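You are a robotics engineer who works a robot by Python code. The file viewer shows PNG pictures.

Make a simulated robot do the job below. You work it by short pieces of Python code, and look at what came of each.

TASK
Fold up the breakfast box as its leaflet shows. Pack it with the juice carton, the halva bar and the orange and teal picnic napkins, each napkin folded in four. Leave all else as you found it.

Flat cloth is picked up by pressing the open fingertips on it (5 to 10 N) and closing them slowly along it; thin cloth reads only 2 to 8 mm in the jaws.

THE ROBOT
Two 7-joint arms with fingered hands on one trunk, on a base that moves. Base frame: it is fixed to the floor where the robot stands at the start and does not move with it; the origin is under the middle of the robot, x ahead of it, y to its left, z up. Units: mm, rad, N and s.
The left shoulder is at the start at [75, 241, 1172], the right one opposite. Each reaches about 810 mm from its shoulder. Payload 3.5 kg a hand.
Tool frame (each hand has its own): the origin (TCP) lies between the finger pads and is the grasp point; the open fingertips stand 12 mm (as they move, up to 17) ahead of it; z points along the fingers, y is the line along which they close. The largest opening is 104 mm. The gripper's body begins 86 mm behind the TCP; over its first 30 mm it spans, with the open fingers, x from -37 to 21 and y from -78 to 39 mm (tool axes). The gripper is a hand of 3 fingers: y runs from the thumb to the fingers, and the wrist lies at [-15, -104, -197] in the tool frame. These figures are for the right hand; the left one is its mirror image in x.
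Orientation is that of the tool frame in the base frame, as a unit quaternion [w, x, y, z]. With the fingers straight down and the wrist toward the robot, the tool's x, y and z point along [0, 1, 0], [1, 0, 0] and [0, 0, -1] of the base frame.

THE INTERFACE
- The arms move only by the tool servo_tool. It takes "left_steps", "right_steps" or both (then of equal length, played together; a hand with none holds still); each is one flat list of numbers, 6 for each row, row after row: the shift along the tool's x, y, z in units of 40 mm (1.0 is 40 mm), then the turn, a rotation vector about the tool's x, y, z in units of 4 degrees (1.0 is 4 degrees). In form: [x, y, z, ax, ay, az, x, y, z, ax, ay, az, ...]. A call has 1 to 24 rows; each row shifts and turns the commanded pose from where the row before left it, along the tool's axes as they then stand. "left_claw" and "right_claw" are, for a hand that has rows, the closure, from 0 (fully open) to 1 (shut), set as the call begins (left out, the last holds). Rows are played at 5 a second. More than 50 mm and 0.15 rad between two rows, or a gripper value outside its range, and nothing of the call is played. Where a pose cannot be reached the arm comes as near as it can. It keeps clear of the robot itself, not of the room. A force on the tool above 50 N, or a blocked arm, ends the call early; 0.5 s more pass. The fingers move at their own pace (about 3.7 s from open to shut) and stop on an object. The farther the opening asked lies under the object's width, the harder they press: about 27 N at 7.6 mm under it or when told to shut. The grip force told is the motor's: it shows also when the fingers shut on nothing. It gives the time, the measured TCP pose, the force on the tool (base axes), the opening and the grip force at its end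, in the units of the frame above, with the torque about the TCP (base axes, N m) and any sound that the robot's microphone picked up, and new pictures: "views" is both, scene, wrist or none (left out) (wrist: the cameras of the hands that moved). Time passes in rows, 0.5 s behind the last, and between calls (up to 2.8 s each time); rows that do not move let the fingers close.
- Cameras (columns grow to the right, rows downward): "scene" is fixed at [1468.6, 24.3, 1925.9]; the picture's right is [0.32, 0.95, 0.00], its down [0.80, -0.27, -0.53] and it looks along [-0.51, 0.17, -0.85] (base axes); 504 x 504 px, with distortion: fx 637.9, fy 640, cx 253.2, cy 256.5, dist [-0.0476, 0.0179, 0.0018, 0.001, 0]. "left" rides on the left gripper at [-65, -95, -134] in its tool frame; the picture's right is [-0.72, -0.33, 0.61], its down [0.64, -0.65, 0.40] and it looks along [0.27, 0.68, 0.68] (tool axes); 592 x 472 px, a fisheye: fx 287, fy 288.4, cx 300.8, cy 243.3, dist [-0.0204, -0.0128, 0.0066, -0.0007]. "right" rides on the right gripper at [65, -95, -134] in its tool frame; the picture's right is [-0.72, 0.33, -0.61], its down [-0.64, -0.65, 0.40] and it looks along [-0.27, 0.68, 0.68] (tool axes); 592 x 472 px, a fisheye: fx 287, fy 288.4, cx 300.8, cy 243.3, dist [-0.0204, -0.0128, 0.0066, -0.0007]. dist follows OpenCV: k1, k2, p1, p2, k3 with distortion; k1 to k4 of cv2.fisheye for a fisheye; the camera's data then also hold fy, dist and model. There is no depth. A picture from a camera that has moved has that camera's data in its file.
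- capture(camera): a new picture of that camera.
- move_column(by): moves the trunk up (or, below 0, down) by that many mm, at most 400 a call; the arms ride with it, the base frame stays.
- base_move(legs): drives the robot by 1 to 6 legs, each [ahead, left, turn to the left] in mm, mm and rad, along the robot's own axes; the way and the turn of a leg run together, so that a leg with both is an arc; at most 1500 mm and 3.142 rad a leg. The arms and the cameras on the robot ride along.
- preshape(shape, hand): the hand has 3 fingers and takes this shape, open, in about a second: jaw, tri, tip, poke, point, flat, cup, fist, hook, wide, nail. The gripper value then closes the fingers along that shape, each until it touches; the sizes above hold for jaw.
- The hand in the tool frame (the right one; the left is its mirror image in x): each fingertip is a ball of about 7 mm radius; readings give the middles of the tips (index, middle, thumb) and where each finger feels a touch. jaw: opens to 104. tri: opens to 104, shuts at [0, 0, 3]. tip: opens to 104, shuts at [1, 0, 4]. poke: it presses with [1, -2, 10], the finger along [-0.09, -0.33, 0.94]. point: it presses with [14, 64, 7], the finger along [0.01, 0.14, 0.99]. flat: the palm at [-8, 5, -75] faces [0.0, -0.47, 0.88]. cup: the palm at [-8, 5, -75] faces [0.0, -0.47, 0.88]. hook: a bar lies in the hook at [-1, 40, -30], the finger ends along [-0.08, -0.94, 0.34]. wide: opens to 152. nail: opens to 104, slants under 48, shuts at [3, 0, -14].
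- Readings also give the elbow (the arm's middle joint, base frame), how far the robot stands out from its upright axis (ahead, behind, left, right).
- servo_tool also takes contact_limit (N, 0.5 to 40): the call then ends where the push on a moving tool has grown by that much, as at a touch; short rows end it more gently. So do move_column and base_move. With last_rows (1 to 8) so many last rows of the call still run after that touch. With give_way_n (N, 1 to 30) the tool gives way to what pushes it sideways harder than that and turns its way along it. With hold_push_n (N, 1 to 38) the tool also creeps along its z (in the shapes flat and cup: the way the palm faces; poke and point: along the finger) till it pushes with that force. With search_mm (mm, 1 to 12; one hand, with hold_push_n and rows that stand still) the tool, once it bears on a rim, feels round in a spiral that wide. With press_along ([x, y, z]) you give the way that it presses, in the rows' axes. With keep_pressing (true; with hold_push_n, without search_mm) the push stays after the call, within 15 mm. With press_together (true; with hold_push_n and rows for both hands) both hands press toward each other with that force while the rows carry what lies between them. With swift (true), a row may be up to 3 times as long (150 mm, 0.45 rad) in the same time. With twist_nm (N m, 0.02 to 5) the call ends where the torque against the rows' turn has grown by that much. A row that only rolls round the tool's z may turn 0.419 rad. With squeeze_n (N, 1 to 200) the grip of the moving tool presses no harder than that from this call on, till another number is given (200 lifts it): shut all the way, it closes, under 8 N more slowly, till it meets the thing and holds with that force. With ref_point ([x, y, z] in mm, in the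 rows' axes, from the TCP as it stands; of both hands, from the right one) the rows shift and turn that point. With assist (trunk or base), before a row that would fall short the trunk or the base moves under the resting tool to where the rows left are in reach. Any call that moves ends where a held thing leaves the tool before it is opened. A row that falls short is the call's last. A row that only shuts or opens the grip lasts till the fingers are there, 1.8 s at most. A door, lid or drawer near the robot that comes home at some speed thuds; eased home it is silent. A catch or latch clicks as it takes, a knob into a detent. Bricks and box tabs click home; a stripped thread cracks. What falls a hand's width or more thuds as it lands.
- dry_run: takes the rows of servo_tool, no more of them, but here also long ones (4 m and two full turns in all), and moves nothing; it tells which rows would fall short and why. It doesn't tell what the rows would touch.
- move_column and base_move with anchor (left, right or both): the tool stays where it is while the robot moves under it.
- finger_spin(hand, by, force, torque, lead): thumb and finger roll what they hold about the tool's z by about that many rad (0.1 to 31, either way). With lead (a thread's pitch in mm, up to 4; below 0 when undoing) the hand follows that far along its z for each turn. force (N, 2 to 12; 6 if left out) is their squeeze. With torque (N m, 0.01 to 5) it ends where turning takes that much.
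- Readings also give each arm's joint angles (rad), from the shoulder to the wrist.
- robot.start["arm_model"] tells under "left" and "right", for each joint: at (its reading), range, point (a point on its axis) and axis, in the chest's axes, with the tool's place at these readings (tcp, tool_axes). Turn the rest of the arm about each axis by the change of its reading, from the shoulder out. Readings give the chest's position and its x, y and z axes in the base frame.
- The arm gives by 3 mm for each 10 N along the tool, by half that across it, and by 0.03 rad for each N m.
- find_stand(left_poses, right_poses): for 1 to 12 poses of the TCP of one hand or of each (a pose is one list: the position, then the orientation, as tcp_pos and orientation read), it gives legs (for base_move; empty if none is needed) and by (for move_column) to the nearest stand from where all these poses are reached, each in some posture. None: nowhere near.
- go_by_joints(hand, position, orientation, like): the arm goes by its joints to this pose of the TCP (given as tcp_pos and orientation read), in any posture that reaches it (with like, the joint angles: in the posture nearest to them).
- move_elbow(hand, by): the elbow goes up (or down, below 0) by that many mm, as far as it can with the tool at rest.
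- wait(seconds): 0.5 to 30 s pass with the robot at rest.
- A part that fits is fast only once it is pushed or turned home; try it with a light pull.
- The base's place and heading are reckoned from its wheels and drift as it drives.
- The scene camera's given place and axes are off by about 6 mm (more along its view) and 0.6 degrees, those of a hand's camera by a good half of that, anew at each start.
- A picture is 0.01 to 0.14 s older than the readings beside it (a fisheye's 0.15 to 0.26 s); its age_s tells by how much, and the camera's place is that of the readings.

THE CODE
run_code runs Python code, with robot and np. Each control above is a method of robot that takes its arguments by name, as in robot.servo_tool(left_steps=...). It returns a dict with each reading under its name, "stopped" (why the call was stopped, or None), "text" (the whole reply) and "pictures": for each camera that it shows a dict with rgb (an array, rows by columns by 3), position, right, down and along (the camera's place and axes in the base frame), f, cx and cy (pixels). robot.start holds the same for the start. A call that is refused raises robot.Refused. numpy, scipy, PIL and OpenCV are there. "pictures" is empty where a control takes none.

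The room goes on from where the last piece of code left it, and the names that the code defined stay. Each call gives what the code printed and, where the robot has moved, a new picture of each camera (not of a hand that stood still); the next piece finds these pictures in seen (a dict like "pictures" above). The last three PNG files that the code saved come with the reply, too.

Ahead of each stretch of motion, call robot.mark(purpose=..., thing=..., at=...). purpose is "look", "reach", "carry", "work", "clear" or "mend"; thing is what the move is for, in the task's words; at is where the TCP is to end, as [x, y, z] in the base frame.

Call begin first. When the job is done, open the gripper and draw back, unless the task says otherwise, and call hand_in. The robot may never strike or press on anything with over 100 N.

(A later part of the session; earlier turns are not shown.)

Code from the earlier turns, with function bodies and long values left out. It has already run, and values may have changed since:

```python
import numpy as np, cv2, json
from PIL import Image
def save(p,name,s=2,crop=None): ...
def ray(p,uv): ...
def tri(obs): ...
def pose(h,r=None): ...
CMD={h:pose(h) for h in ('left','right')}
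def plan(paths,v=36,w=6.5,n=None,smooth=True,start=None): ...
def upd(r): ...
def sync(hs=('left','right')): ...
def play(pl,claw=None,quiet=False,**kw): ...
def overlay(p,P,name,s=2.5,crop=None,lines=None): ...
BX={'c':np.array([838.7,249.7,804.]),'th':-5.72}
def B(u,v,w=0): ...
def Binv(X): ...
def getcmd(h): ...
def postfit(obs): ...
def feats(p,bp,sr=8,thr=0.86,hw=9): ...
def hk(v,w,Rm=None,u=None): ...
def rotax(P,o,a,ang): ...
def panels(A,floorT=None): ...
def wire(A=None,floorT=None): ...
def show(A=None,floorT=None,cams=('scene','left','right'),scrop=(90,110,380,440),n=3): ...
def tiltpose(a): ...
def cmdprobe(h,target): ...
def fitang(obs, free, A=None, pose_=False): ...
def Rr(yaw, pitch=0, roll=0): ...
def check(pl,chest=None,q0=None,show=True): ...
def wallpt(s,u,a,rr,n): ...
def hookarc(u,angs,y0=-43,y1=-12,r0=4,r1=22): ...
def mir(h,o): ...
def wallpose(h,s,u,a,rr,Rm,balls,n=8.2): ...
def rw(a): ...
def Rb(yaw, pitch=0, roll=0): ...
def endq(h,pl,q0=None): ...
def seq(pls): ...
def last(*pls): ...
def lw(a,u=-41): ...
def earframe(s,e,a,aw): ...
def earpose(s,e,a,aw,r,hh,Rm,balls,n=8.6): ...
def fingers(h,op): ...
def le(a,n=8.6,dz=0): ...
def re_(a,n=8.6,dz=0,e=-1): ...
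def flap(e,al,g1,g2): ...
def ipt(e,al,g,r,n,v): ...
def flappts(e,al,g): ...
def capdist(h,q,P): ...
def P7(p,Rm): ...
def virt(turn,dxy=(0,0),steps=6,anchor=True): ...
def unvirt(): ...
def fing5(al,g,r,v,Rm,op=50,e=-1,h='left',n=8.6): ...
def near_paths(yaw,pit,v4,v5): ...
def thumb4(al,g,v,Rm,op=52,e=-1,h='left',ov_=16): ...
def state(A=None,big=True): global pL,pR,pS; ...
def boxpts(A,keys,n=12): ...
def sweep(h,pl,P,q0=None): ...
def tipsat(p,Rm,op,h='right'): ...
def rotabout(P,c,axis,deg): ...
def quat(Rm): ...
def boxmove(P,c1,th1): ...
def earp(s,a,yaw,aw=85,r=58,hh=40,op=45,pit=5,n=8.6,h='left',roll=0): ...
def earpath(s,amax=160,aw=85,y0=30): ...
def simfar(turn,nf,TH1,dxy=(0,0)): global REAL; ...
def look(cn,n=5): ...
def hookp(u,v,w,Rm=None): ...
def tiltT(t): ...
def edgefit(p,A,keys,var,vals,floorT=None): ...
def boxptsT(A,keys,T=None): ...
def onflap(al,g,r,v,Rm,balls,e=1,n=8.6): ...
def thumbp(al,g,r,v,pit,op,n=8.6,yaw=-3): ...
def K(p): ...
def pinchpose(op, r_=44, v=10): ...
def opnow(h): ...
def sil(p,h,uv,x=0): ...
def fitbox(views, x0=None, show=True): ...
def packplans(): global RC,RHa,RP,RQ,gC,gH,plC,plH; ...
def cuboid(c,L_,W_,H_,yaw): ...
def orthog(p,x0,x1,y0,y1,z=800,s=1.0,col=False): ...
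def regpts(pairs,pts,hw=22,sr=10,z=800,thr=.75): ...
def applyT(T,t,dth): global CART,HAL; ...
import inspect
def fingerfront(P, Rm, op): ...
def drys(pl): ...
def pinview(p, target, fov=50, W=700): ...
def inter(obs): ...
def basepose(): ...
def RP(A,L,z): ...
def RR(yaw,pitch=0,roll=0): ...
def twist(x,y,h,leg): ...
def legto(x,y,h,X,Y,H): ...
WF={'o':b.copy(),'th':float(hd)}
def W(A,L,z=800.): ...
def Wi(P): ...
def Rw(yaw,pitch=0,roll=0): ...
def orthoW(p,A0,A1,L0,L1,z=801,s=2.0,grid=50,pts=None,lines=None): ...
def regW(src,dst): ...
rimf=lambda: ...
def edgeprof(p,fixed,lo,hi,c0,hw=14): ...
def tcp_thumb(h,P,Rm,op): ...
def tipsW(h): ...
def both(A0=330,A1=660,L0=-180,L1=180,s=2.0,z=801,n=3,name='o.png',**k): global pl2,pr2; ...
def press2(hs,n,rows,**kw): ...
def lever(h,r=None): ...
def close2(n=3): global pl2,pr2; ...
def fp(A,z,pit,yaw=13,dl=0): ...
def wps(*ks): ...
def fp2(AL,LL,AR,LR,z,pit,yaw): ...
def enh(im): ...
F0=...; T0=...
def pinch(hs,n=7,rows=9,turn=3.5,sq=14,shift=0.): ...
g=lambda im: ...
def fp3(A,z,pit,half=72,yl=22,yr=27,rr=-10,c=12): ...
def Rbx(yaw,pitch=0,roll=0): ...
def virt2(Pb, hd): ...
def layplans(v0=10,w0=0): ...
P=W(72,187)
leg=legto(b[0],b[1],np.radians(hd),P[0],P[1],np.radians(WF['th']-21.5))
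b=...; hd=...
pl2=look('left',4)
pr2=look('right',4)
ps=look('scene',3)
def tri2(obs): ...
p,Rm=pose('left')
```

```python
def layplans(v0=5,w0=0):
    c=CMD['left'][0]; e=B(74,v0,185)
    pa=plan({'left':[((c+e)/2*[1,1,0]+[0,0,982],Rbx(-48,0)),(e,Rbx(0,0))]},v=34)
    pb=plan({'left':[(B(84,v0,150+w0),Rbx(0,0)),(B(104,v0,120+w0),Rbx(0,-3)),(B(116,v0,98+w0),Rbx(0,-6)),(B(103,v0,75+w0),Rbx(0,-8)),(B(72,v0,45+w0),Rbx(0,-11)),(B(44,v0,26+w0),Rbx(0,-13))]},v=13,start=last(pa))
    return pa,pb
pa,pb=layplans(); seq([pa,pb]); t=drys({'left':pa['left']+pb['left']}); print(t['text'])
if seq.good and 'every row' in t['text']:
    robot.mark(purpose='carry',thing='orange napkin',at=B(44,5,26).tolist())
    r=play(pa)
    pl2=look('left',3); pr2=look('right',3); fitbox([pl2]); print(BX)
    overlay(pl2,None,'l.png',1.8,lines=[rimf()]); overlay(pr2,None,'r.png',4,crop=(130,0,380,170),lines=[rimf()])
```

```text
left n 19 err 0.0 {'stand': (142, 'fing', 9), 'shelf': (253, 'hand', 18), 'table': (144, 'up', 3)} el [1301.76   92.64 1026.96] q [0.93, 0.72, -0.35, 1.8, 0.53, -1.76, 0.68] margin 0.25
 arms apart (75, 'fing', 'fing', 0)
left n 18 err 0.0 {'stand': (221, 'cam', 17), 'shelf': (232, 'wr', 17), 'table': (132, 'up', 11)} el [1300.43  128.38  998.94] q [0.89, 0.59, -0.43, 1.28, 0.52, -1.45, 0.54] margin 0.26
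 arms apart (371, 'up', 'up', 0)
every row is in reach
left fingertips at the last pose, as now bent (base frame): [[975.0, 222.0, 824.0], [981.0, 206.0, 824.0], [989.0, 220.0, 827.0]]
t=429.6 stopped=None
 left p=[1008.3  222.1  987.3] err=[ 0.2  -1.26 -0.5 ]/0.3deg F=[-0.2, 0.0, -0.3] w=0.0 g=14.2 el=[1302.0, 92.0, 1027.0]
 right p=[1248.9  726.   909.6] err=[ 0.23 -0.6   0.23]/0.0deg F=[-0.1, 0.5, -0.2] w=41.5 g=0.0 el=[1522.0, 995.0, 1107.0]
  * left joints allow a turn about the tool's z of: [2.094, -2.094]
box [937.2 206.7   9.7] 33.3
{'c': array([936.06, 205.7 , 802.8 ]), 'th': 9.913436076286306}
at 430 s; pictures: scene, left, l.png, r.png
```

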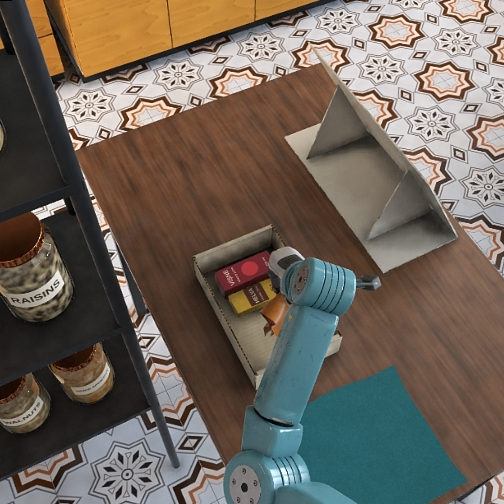

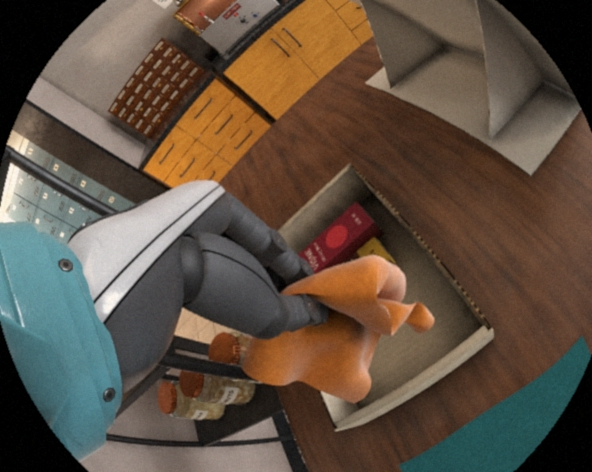

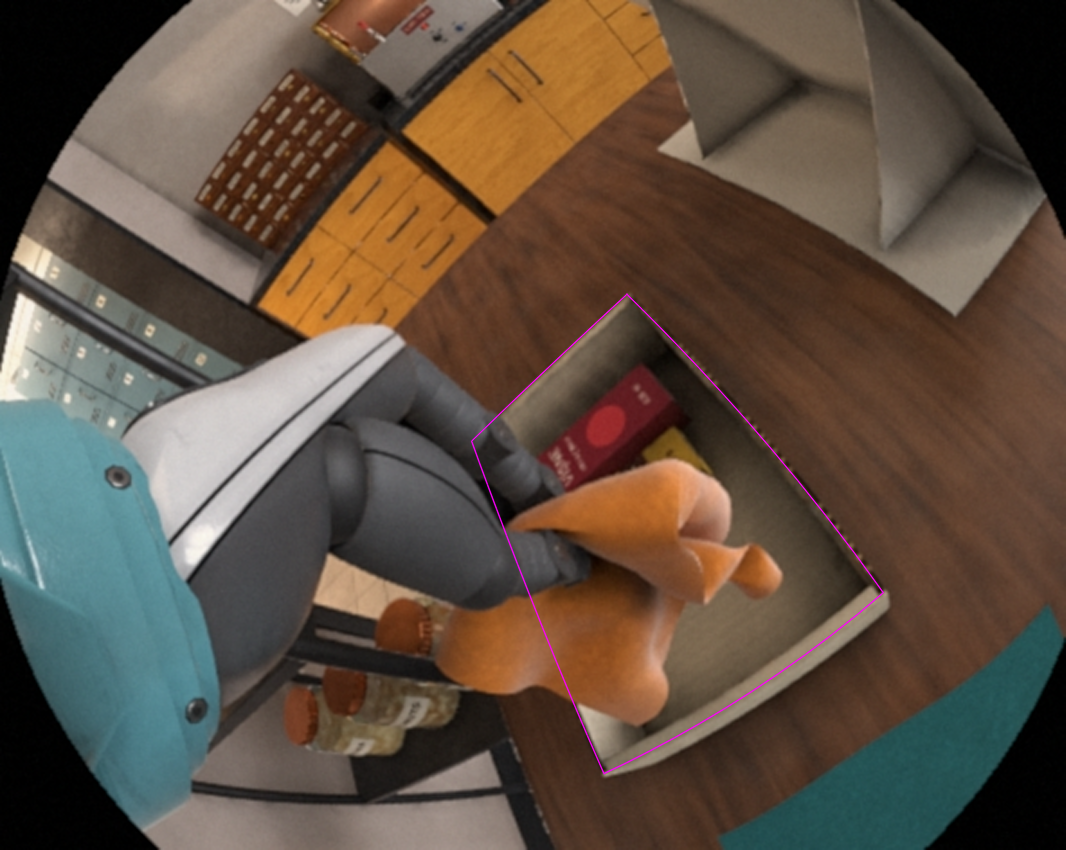

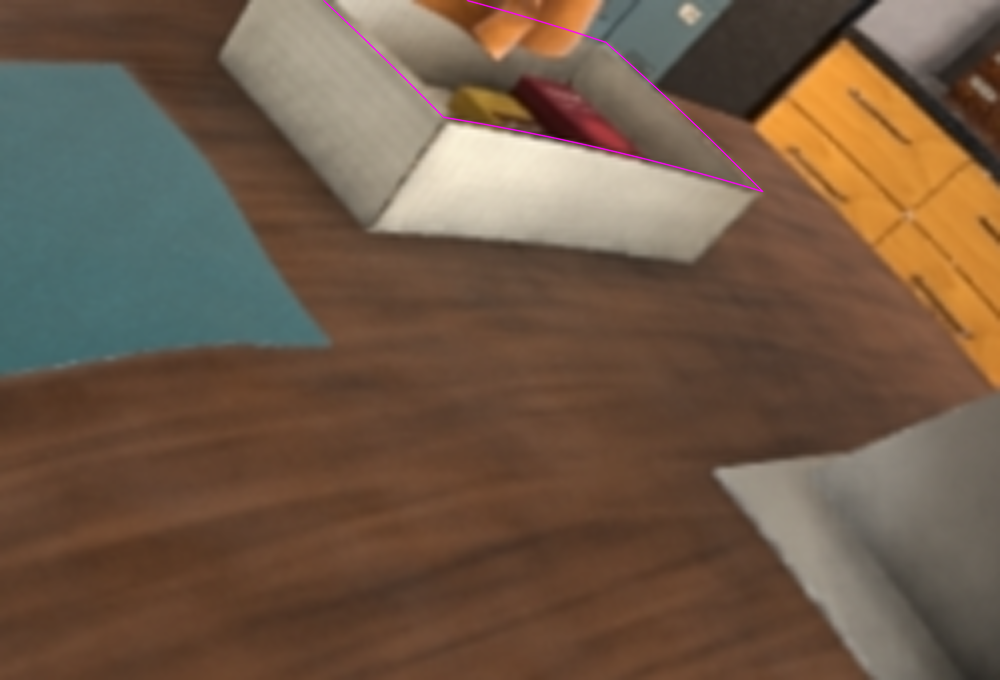

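```python
BX['c']=BX['c']+[1,0.8,0]
pa,pb=layplans()
pb=plan({'left':[(B(84,5,150),Rbx(0,0)),(B(104,5,120),Rbx(0,-3)),(B(116,5,98),Rbx(0,-6)),(B(103,5,75),Rbx(0,-8)),(B(72,5,45),Rbx(0,-11)),(B(46,5,27),Rbx(0,-13))]},v=13)
robot.mark(purpose='carry',thing='orange napkin',at=B(46,5,27).tolist())
r=play(pb)
pl2=look('left',2); save(pl2,'l.png',2); ps=look('scene',2); save(ps,'s.png',5,crop=(185,215,385,400))
```

```text
t=433.7 stopped=None
 left p=[981.3 219.6 829.5] err=[-0.22  0.26 -0.3 ]/0.2deg F=[1.1, -0.3, 0.1] w=0.0 g=14.0 el=[1302.0, 128.0, 997.0]
 right p=[1249.   726.1  909.6] err=[ 0.33 -0.5   0.23]/0.0deg F=[-0.1, 0.7, -0.3] w=41.5 g=0.0 el=[1522.0, 995.0, 1107.0]
  * left joints allow a turn about the tool's z of: [1.222, -1.222]
at 434 s; pictures: scene, left, l.png, s.png
```

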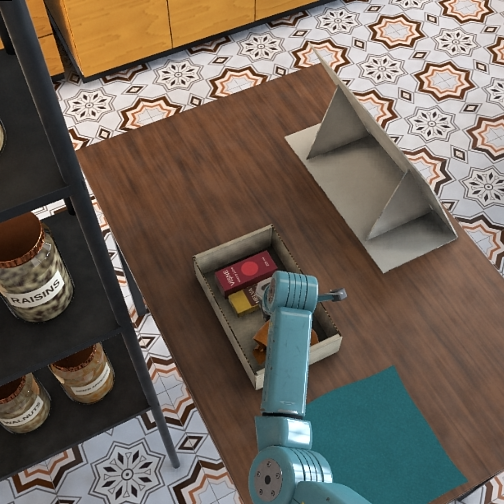

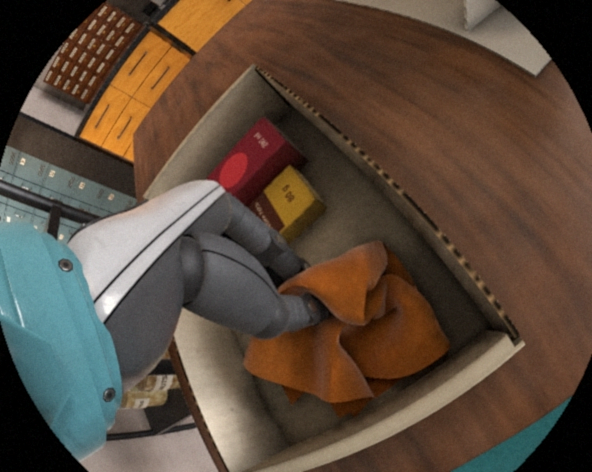

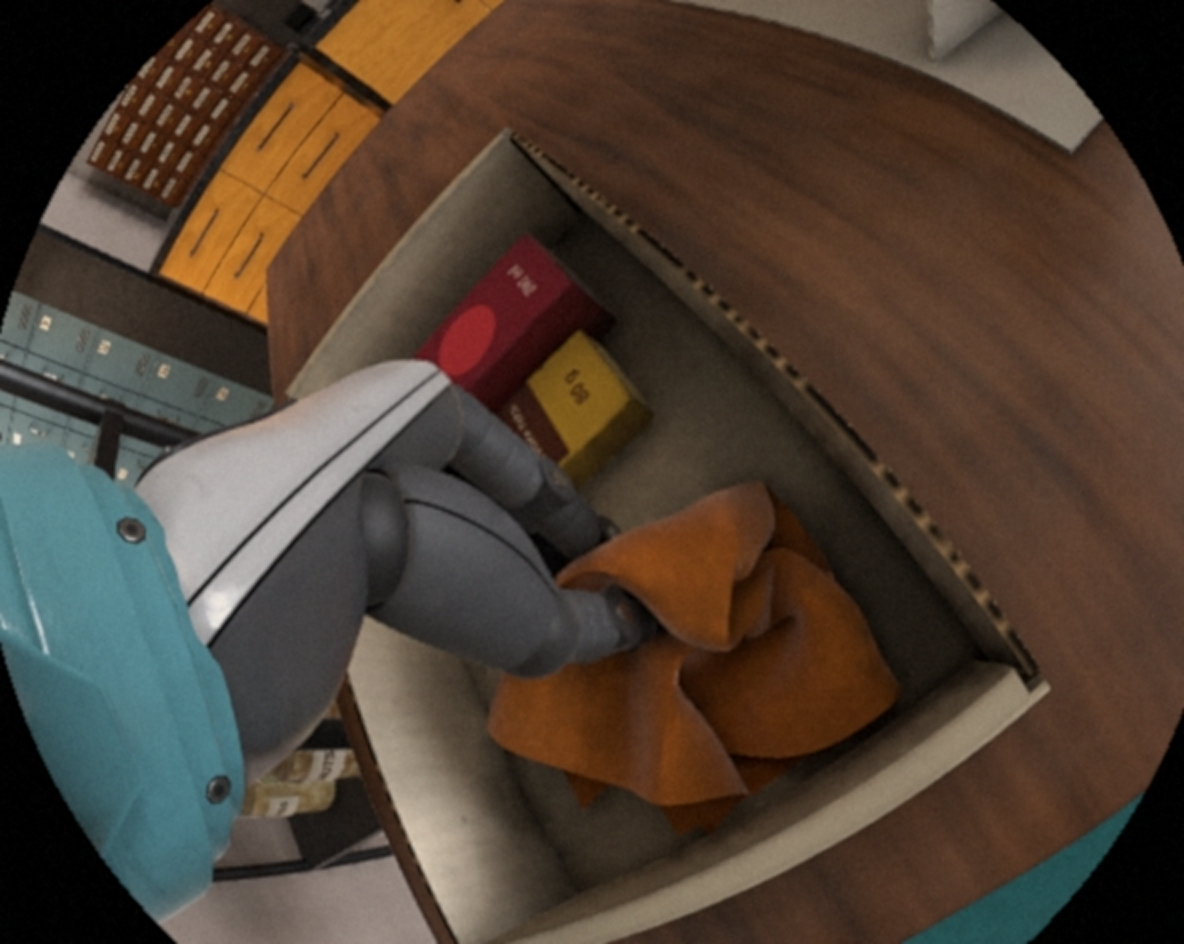

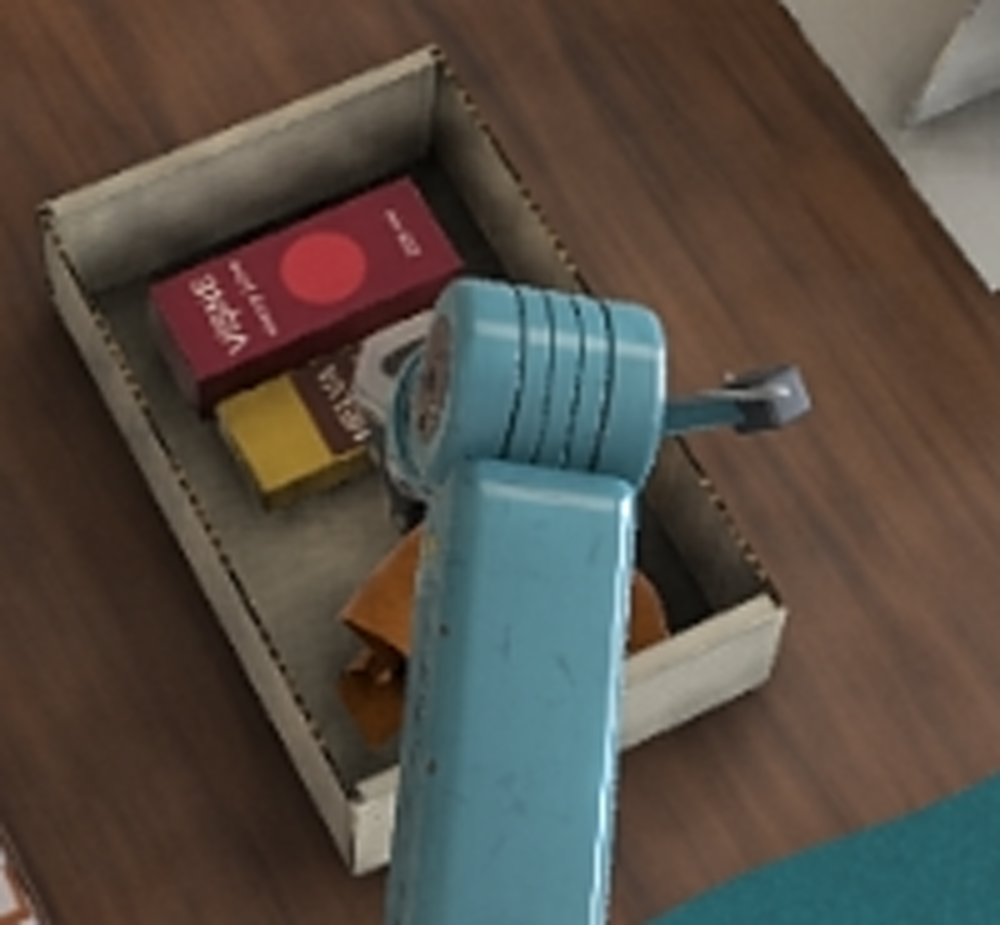

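```python
OP=30
p1=plan({'left':[(B(36,5,28),Rbx(0,-8)),(B(20,5,35),Rbx(0,2)),(B(8,5,40),Rbx(0,8))]},n=9)
for p,Rm in p1['left'][2::2]: print(Binv(p).round(),[t.tolist() for t in tipsat(p,Rm,OP,'left')],Binv(p+Rm@[0,44,-9]).round())
seq([p1])
robot.mark(purpose='clear',thing='orange napkin',at=B(8,5,40).tolist())
if seq.good:
    r=play(p1,claw={'left':1-OP/104})
    pl2=look('left',2); save(pl2,'l.png',2)
```

```text
[34.  5. 29.] [[11.8, 11.0, 21.9], [11.8, -6.0, 21.9], [56.9, 5.0, 28.2]] [-11.   5.  32.]
[25.  5. 33.] [[2.4, 11.0, 28.3], [2.4, -6.0, 28.3], [47.9, 5.0, 30.0]] [-19.   5.  41.]
[15.  5. 37.] [[-8.2, 11.0, 35.2], [-8.2, -6.0, 35.2], [37.3, 5.0, 32.3]] [-28.   5.  50.]
[ 8.  5. 40.] [[-14.8, 11.0, 39.2], [-14.8, -6.0, 39.2], [30.4, 5.0, 33.8]] [-34.   5.  55.]
left n 9 err 0.0 {'stand': (222, 'cam', 0), 'shelf': (234, 'wr', 0), 'table': (122, 'up', 8)} el [1329.33  111.73  977.87] q [0.73, 0.63, -0.41, 1.47, 0.28, -1.18, 0.69] margin 0.56
 arms apart (371, 'up', 'up', 0)
t=436.0 stopped=None
 left p=[943.3 212.3 842.6] err=[-0.78 -0.5  -0.2 ]/0.3deg F=[-0.5, 0.1, -0.6] w=27.9 g=0.1 el=[1330.0, 112.0, 977.0]
 right p=[1249.   726.1  909.5] err=[ 0.33 -0.5   0.13]/0.0deg F=[-0.1, 0.5, -0.3] w=41.5 g=0.0 el=[1522.0, 995.0, 1107.0]
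  * left joints allow a turn about the tool's z of: [1.571, -1.571]
at 436 s; pictures: scene, left, l.png
```

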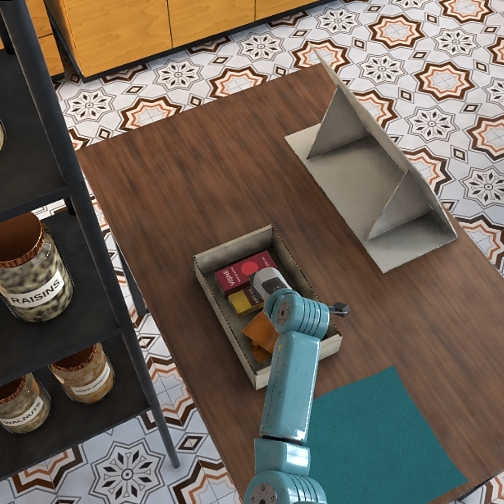

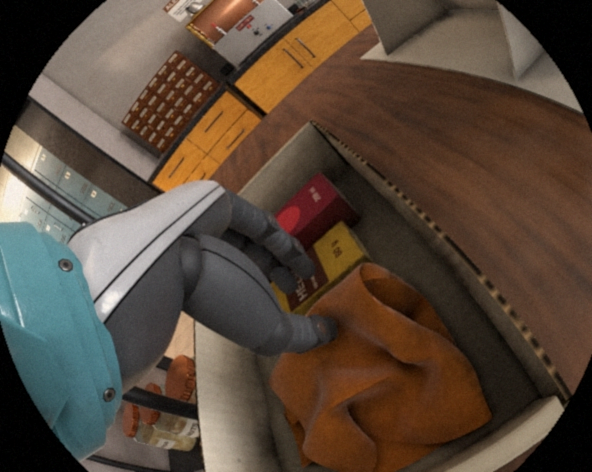

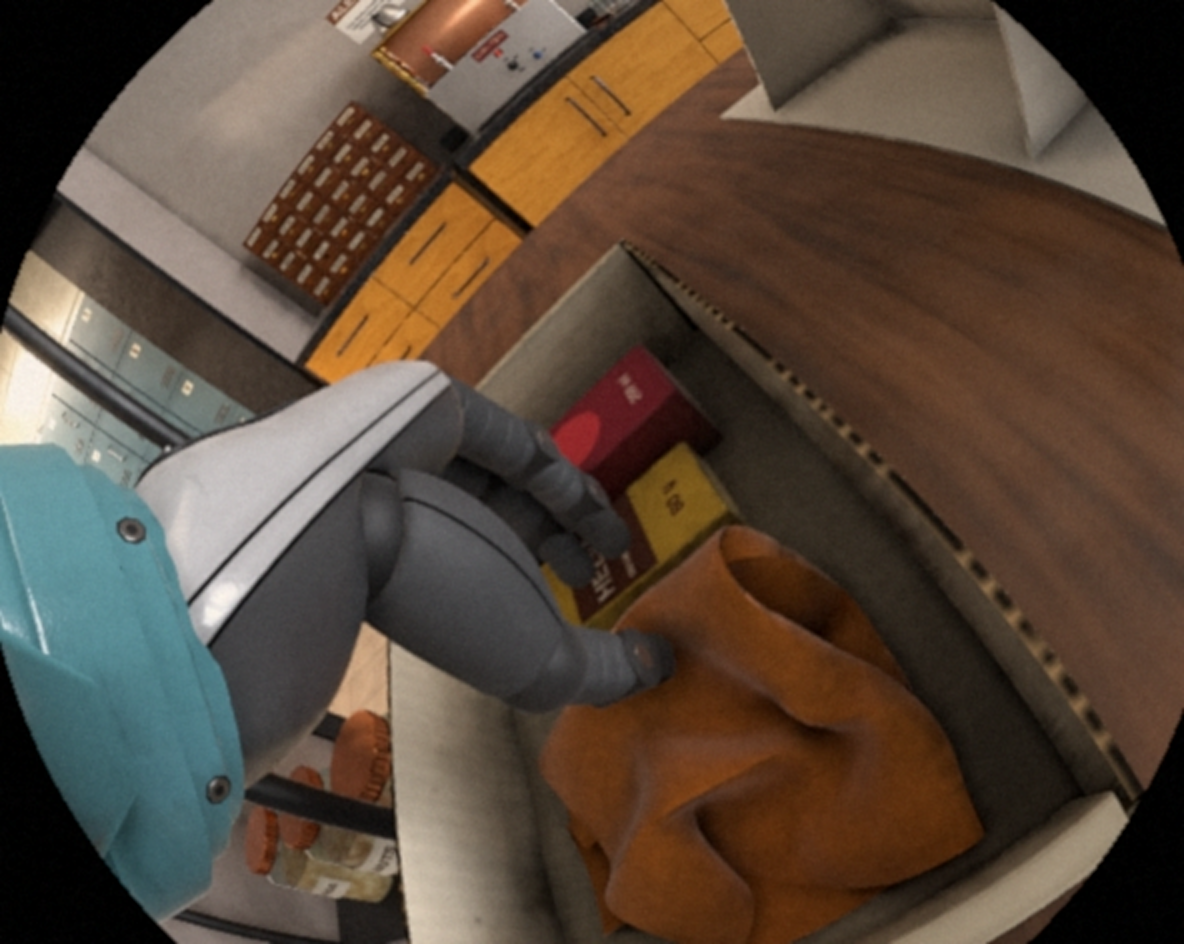

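```python
e=B(45,-12,125)
p1=plan({'left':[(B(12,5,75),Rbx(0,5)),(e,Rbx(0,-4))]},v=22)
seq([p1])
robot.mark(purpose='clear',thing='orange napkin',at=e.tolist())
if seq.good:
    r=play(p1,claw={'left':1-44/104})
    pl2=look('left',4); save(pl2,'l.png',3.5,crop=(230,170,560,460)); ps=look('scene',4); save(ps,'s.png',5,crop=(185,215,385,400))
    Image.fromarray(orthoW(pl2,660,880,220,430,z=815,s=4,grid=25)).save('o.png')
```

```text
left n 7 err 0.0 {'stand': (223, 'cam', 2), 'shelf': (227, 'wr', 6), 'table': (124, 'up', 0)} el [1306.49   97.82 1014.85] q [0.89, 0.7, -0.34, 1.59, 0.52, -1.6, 0.59] margin 0.41
 arms apart (371, 'up', 'up', 0)
t=437.7 stopped=None
 left p=[983.2 201.8 927.3] err=[-0.26 -0.62 -0.5 ]/0.3deg F=[-0.5, -0.4, -0.6] w=44.3 g=0.1 el=[1308.0, 98.0, 1013.0]
 right p=[1249.   726.1  909.5] err=[ 0.33 -0.5   0.13]/0.0deg F=[-0.2, 0.7, -0.3] w=41.5 g=0.1 el=[1523.0, 995.0, 1107.0]
  * left joints allow a turn about the tool's z of: [1.571, -0.873]
at 438 s; pictures: scene, left, l.png, s.png, o.png
```

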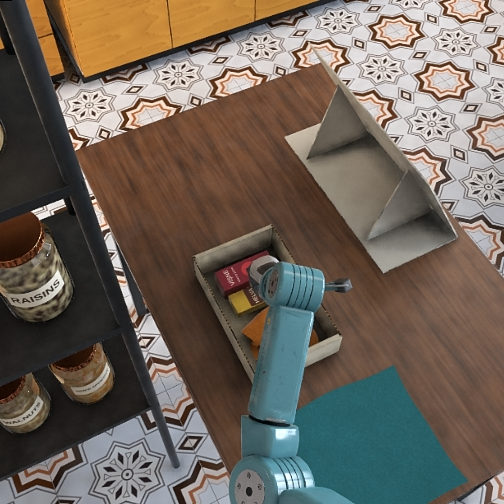

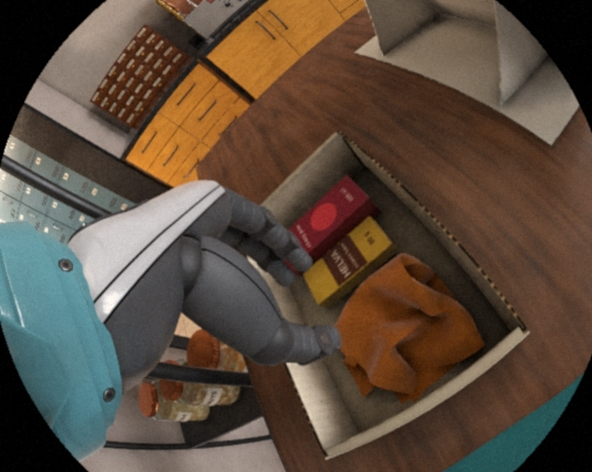

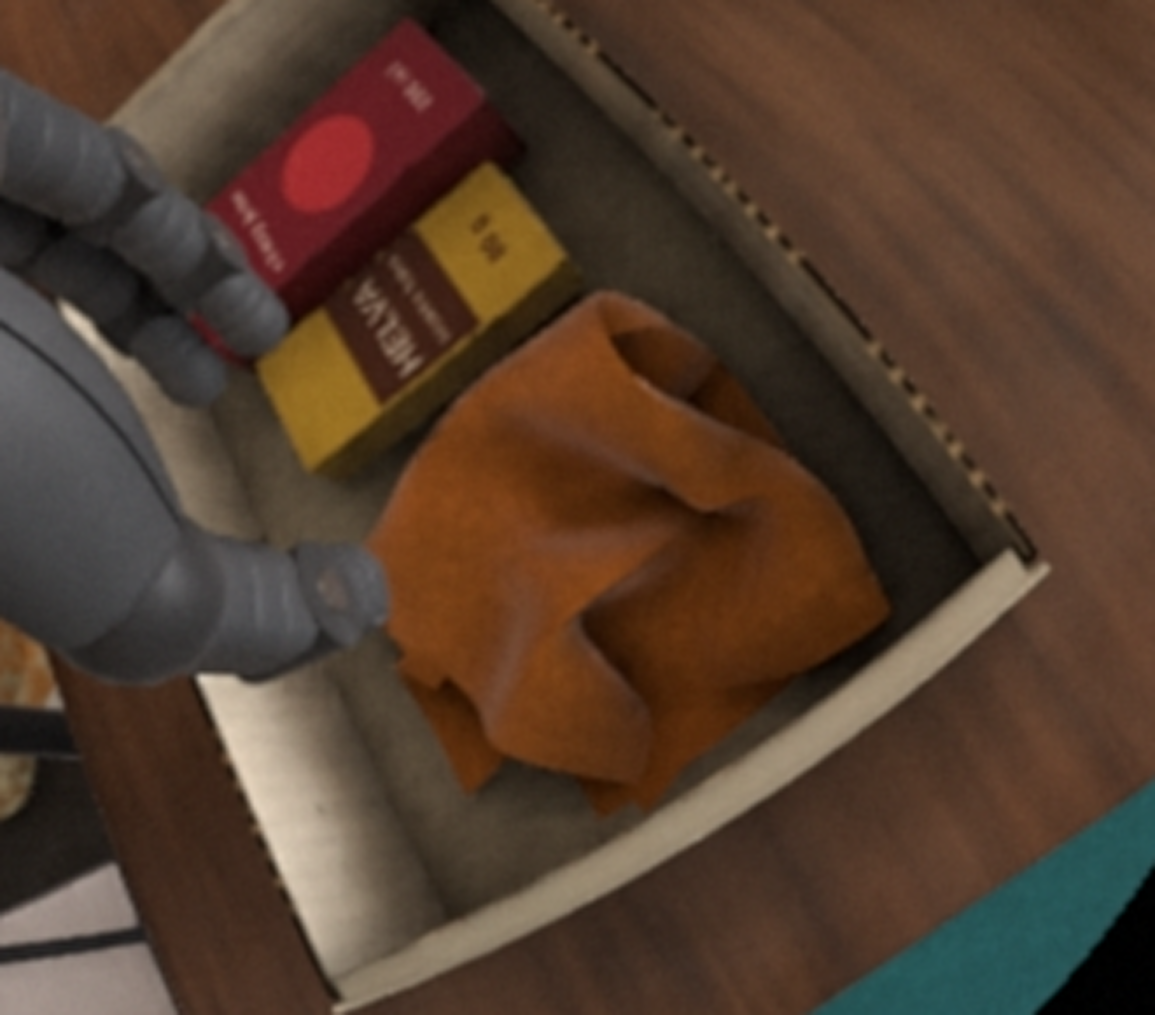

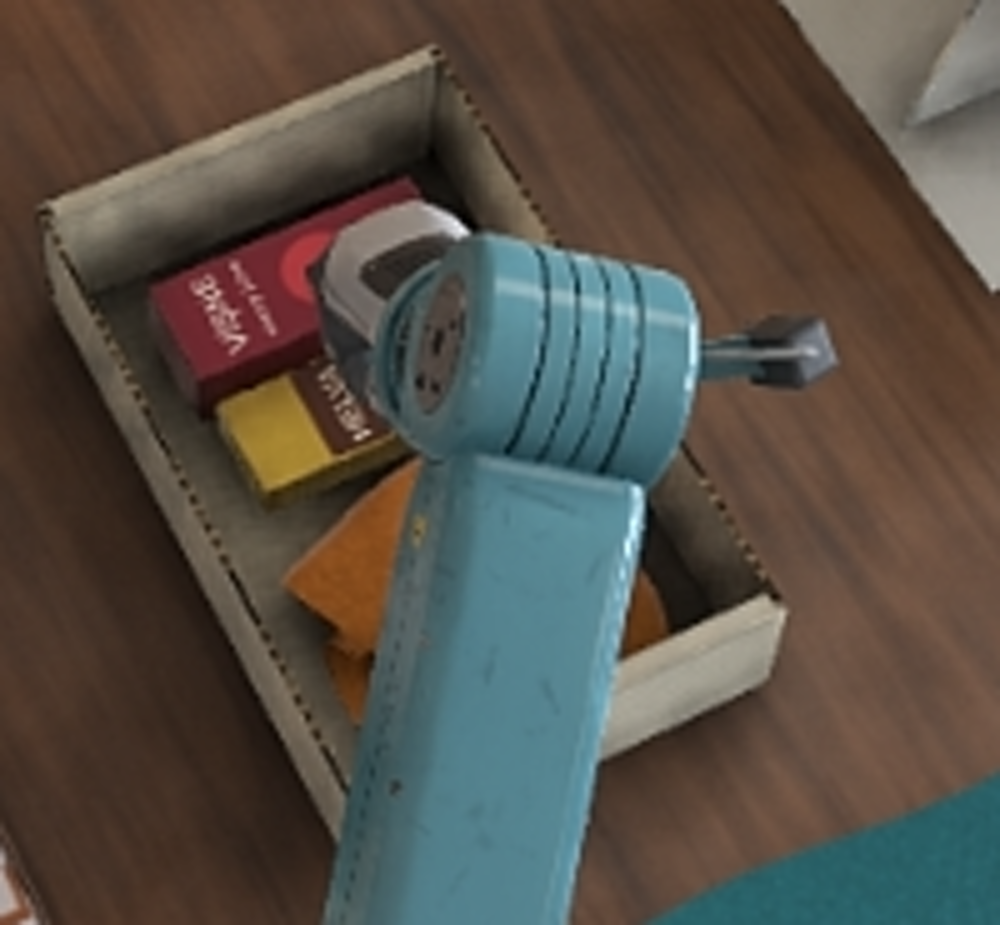

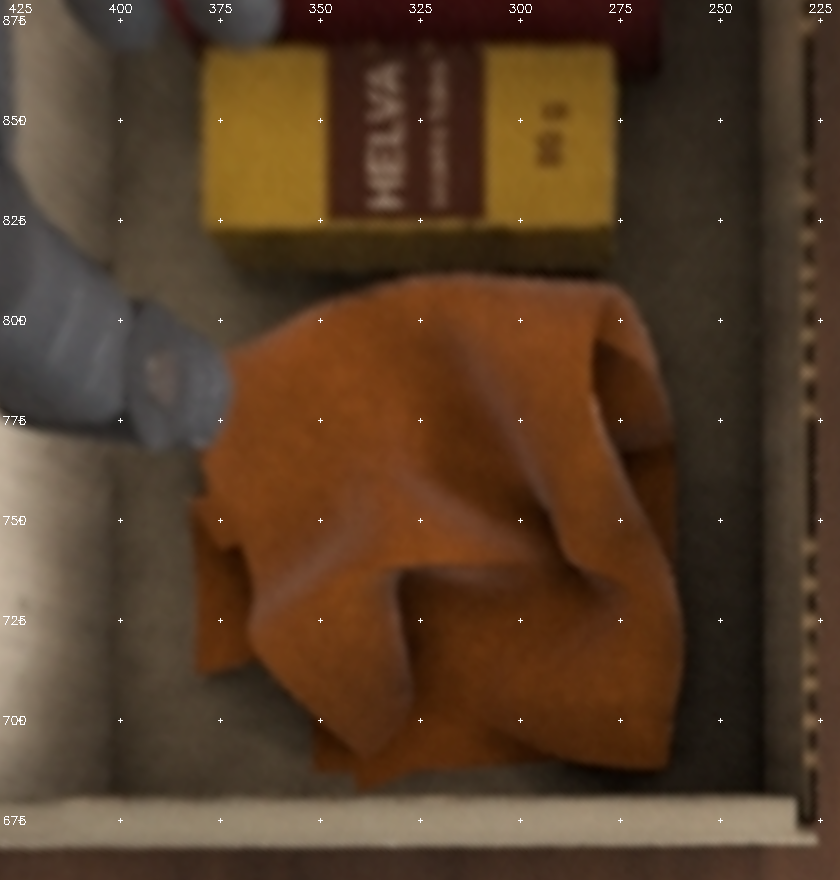

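```python
V1=pl2
e=W(722,328,882)
p1=plan({'left':[(e,Rw(-80,0))]},v=20)
seq([p1]); t=drys(p1); print(t['text'])
robot.mark(purpose='reach',thing='orange napkin',at=W(720,330,822).tolist())
if seq.good and 'every row' in t['text']:
    r=play(p1,claw={'left':1-36/104})
    V2=look('left',5); save(V2,'l.png',3,crop=(200,130,560,472)); print(Wi(V1['position']),Wi(V2['position']))
    Image.fromarray(np.vstack([np.hstack([orthoW(p,670,830,240,410,z=z,s=3.5,grid=25) for p in (V1,V2)]) for z in (810,830)])).save('o.png')
```

```text
left n 15 err 0.0 {'stand': (245, 'cam', 0), 'shelf': (147, 'fore', 14), 'table': (156, 'up', 2)} el [1319.39   74.26 1021.67] q [0.85, 0.78, -0.32, 1.29, 1.37, -1.48, -0.95] margin 0.42
 arms apart (371, 'up', 'up', 0)
every row is in reach
left fingertips at the last pose, as now bent (base frame): [[1023.0, 246.0, 877.0], [1007.0, 240.0, 877.0], [1038.0, 188.0, 878.0]]
t=441.0 stopped=None
 left p=[1026.7  216.1  881.8] err=[-0.82 -0.73 -0.2 ]/0.4deg F=[-0.2, 0.0, 0.3] w=34.1 g=0.1 el=[1319.0, 73.0, 1023.0]
 right p=[1248.8  726.2  909.5] err=[ 0.13 -0.4   0.13]/0.0deg F=[0.0, 0.5, -0.4] w=41.5 g=0.1 el=[1522.0, 995.0, 1107.0]
  * left joints allow a turn about the tool's z of: [0.873, -2.269]
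[ 679.69  268.21 1070.23] [ 640.1   413.31 1017.74]
at 441 s; pictures: scene, left, l.png, o.png
```

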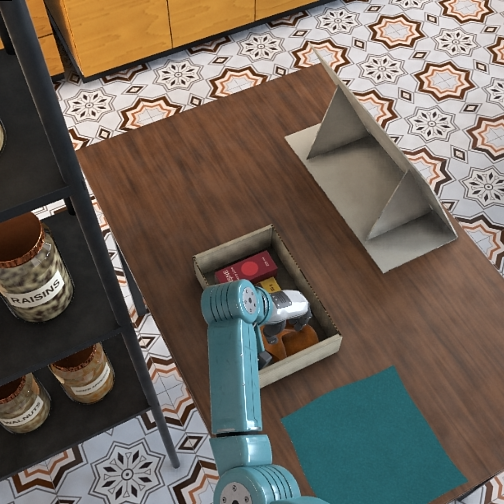

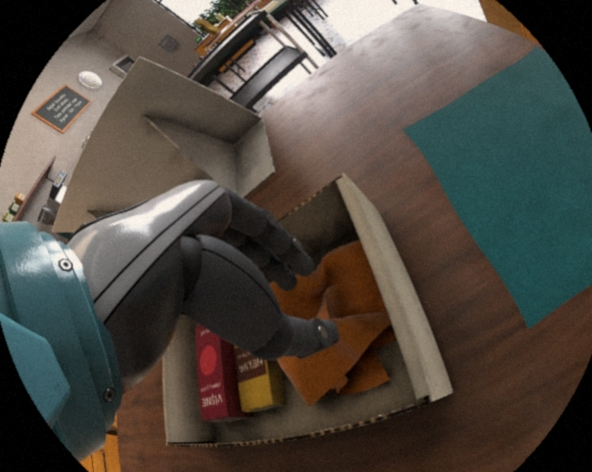

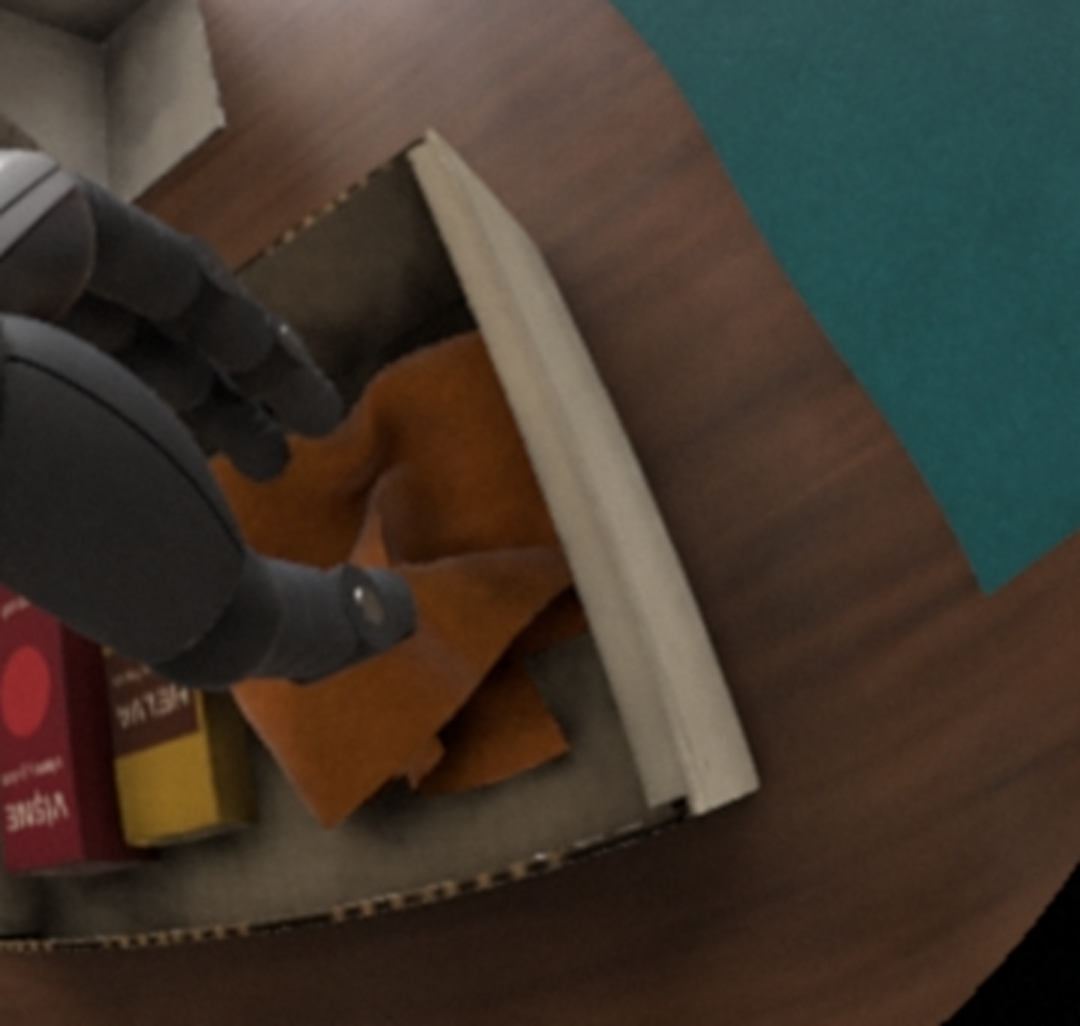

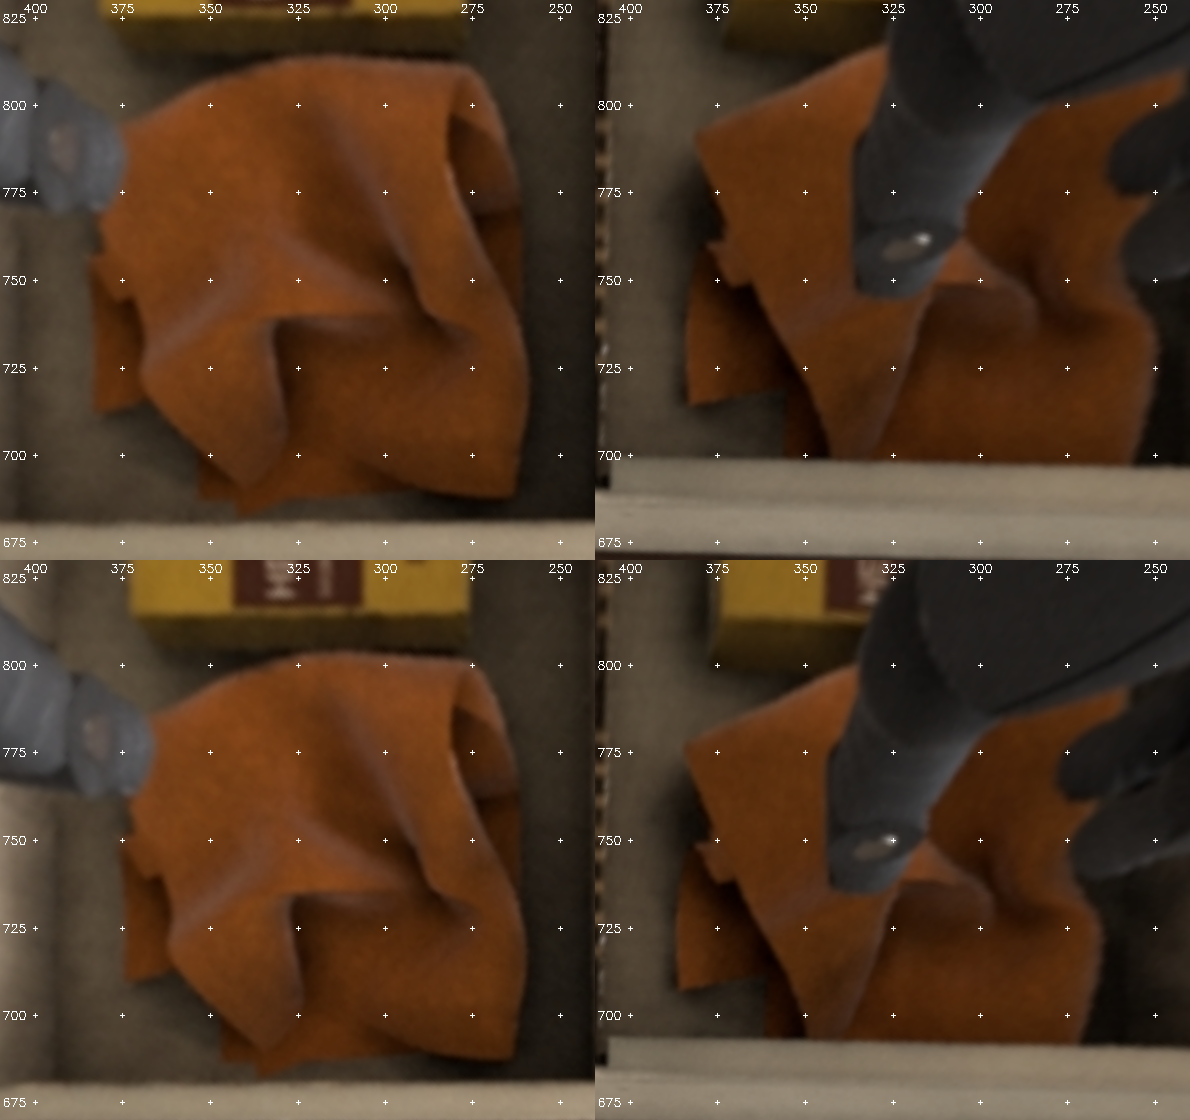

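```python
RS=Rw(-82,0)
g=W(718,319,824)
p1=plan({'left':[(W(719,321,850),RS),(g,RS)]},v=14)
seq([p1])
robot.mark(purpose='work',thing='orange napkin',at=W(716,332,816).tolist())
if seq.good:
    r=play(p1)
    T0['left']=np.array(r['left_wrist_torque']); F0['left']=np.array(r['left_wrist_force'])
    if not r['stopped']:
        r=press2(['left'],3.5,6); print(lever('left'),tipsW('left').tolist()); print(Wi(getcmd('left')))
        V3=look('left',2); save(V3,'l.png',3,crop=(200,130,560,472))
```

```text
left n 6 err 0.0 {'stand': (242, 'fing', 5), 'shelf': (147, 'fore', 0), 'table': (133, 'wr', 5)} el [1324.04   86.1  1003.22] q [0.79, 0.73, -0.35, 1.2, 1.36, -1.39, -1.07] margin 0.54
 arms apart (371, 'up', 'up', 0)
t=442.6 stopped=None
 left p=[1029.5  226.1  823.2] err=[-0.45 -0.28 -0.8 ]/0.2deg F=[-0.3, 0.0, 0.5] w=34.1 g=0.0 el=[1324.0, 86.0, 1003.0]
 right p=[1249.   726.1  909.6] err=[ 0.33 -0.5   0.23]/0.0deg F=[0.0, 0.5, -0.2] w=41.5 g=0.0 el=[1522.0, 995.0, 1107.0]
  * left joints allow a turn about the tool's z of: [0.698, -3.665]
t=444.3 stopped=None
 left p=[1029.1  226.1  816.5] err=[-0.85 -0.28 -7.5 ]/0.3deg F=[0.1, -0.1, 3.5] w=35.3 g=0.0 el=[1325.0, 88.0, 1001.0]
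 right p=[1249.2  726.2  909.6] err=[ 0.53 -0.4   0.23]/0.0deg F=[0.0, 0.4, -0.3] w=41.5 g=0.1 el=[1522.0, 995.0, 1107.0]
  * left_mean force: [-0.24, -0.1, 1.12]
  * right_mean force: [-0.1, 0.54, -0.28]
  * left joints allow a turn about the tool's z of: [0.698, -3.491]
F 3.0  y 26  x 4 [[716.5, 293.9, 812.2], [733.6, 295.2, 813.8], [714.3, 345.5, 813.7]]
[718.39 319.13 814.97]
at 444 s; pictures: scene, left, l.png
```

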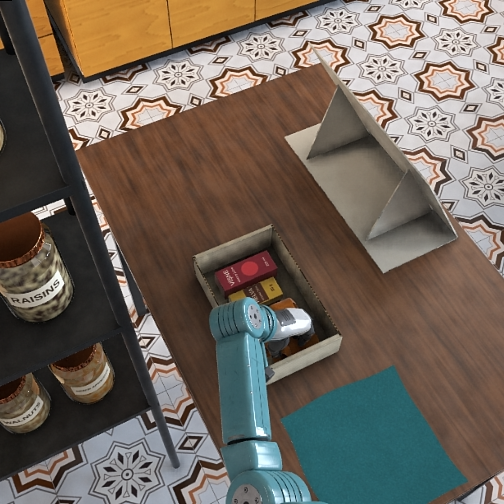

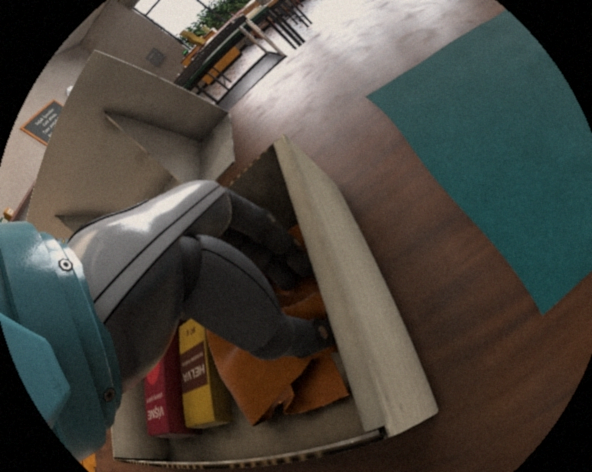

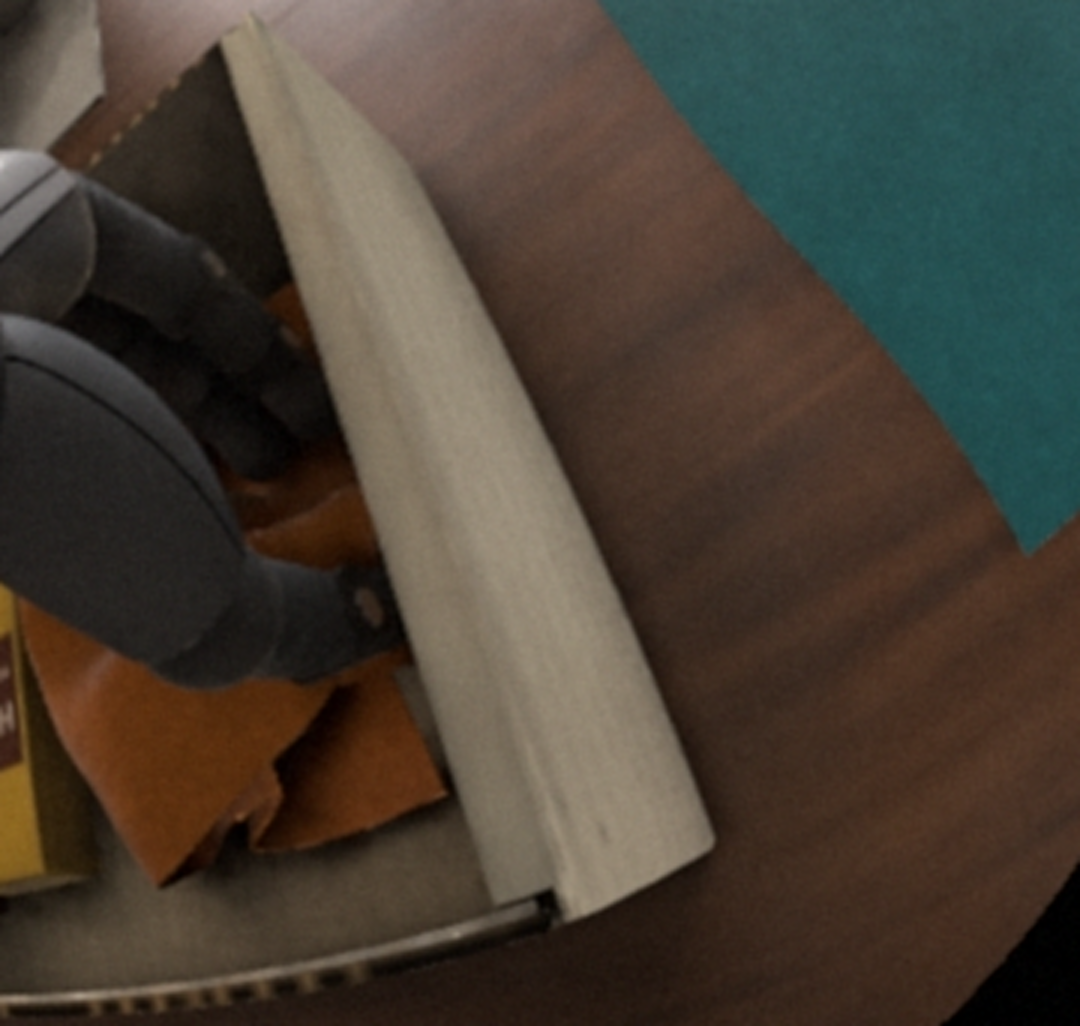

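```python
c=CMD['left'][0]; Rm=Rw(-82,0.8); d=-Rm[:,1]*13.5; d[2]=0
pl={'left':[(c+d*f,Rm) for f in (0.15,.35,.55,.75,.93,1,1)]}
r=play(pl,claw={'left':1-62/104}); print(lever('left'),tipsW('left').tolist())
e=W(722,325,900)
p1=plan({'left':[(c+d+[0,0,40],Rm),(e,Rw(-55,0)),(W(715,320,925),Rw(-12,0))]},v=24)
seq([p1])
robot.mark(purpose='clear',thing='orange napkin',at=W(715,320,925).tolist())
if seq.good and not r['stopped']:
    r=play(p1)
    V1=look('left',4); save(V1,'l.png',3.5,crop=(180,130,510,420))
    Image.fromarray(orthoW(V1,660,880,220,430,z=815,s=4,grid=25)).save('o.png')
```

```text
t=446.2 stopped=None
 left p=[1033.9  213.9  815.7] err=[0.21 0.58 0.73]/0.2deg F=[-1.0, 1.2, 2.5] w=39.7 g=1.0 el=[1330.0, 81.0, 1001.0]
 right p=[1249.1  726.3  909.6] err=[ 0.43 -0.3   0.23]/0.0deg F=[-0.2, 0.5, -0.5] w=41.5 g=0.0 el=[1522.0, 995.0, 1107.0]
  * left joints allow a turn about the tool's z of: [0.698, -3.665]
F 2.0  y 30  x -19 [[713.9, 306.7, 811.7], [731.0, 305.6, 813.5], [713.5, 355.6, 813.9]]
left n 15 err 0.0 {'stand': (254, 'fing', 0), 'shelf': (142, 'fore', 0), 'table': (132, 'wr', 0)} el [1345.65   64.1  1002.23] q [0.69, 0.8, -0.29, 1.88, 0.63, -1.53, 0.56] margin 0.47
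 arms apart (371, 'up', 'up', 0)
t=449.9 stopped=None
 left p=[1032.9  225.4  925.1] err=[-0.18 -0.49  0.1 ]/0.3deg F=[-0.5, 0.1, -0.4] w=60.5 g=0.1 el=[1346.0, 66.0, 999.0]
 right p=[1249.   726.   909.6] err=[ 0.33 -0.6   0.23]/0.0deg F=[-0.1, 0.5, -0.3] w=41.5 g=0.1 el=[1522.0, 995.0, 1107.0]
  * left joints allow a turn about the tool's z of: [2.269, -0.873]
at 450 s; pictures: scene, left, l.png, o.png
```

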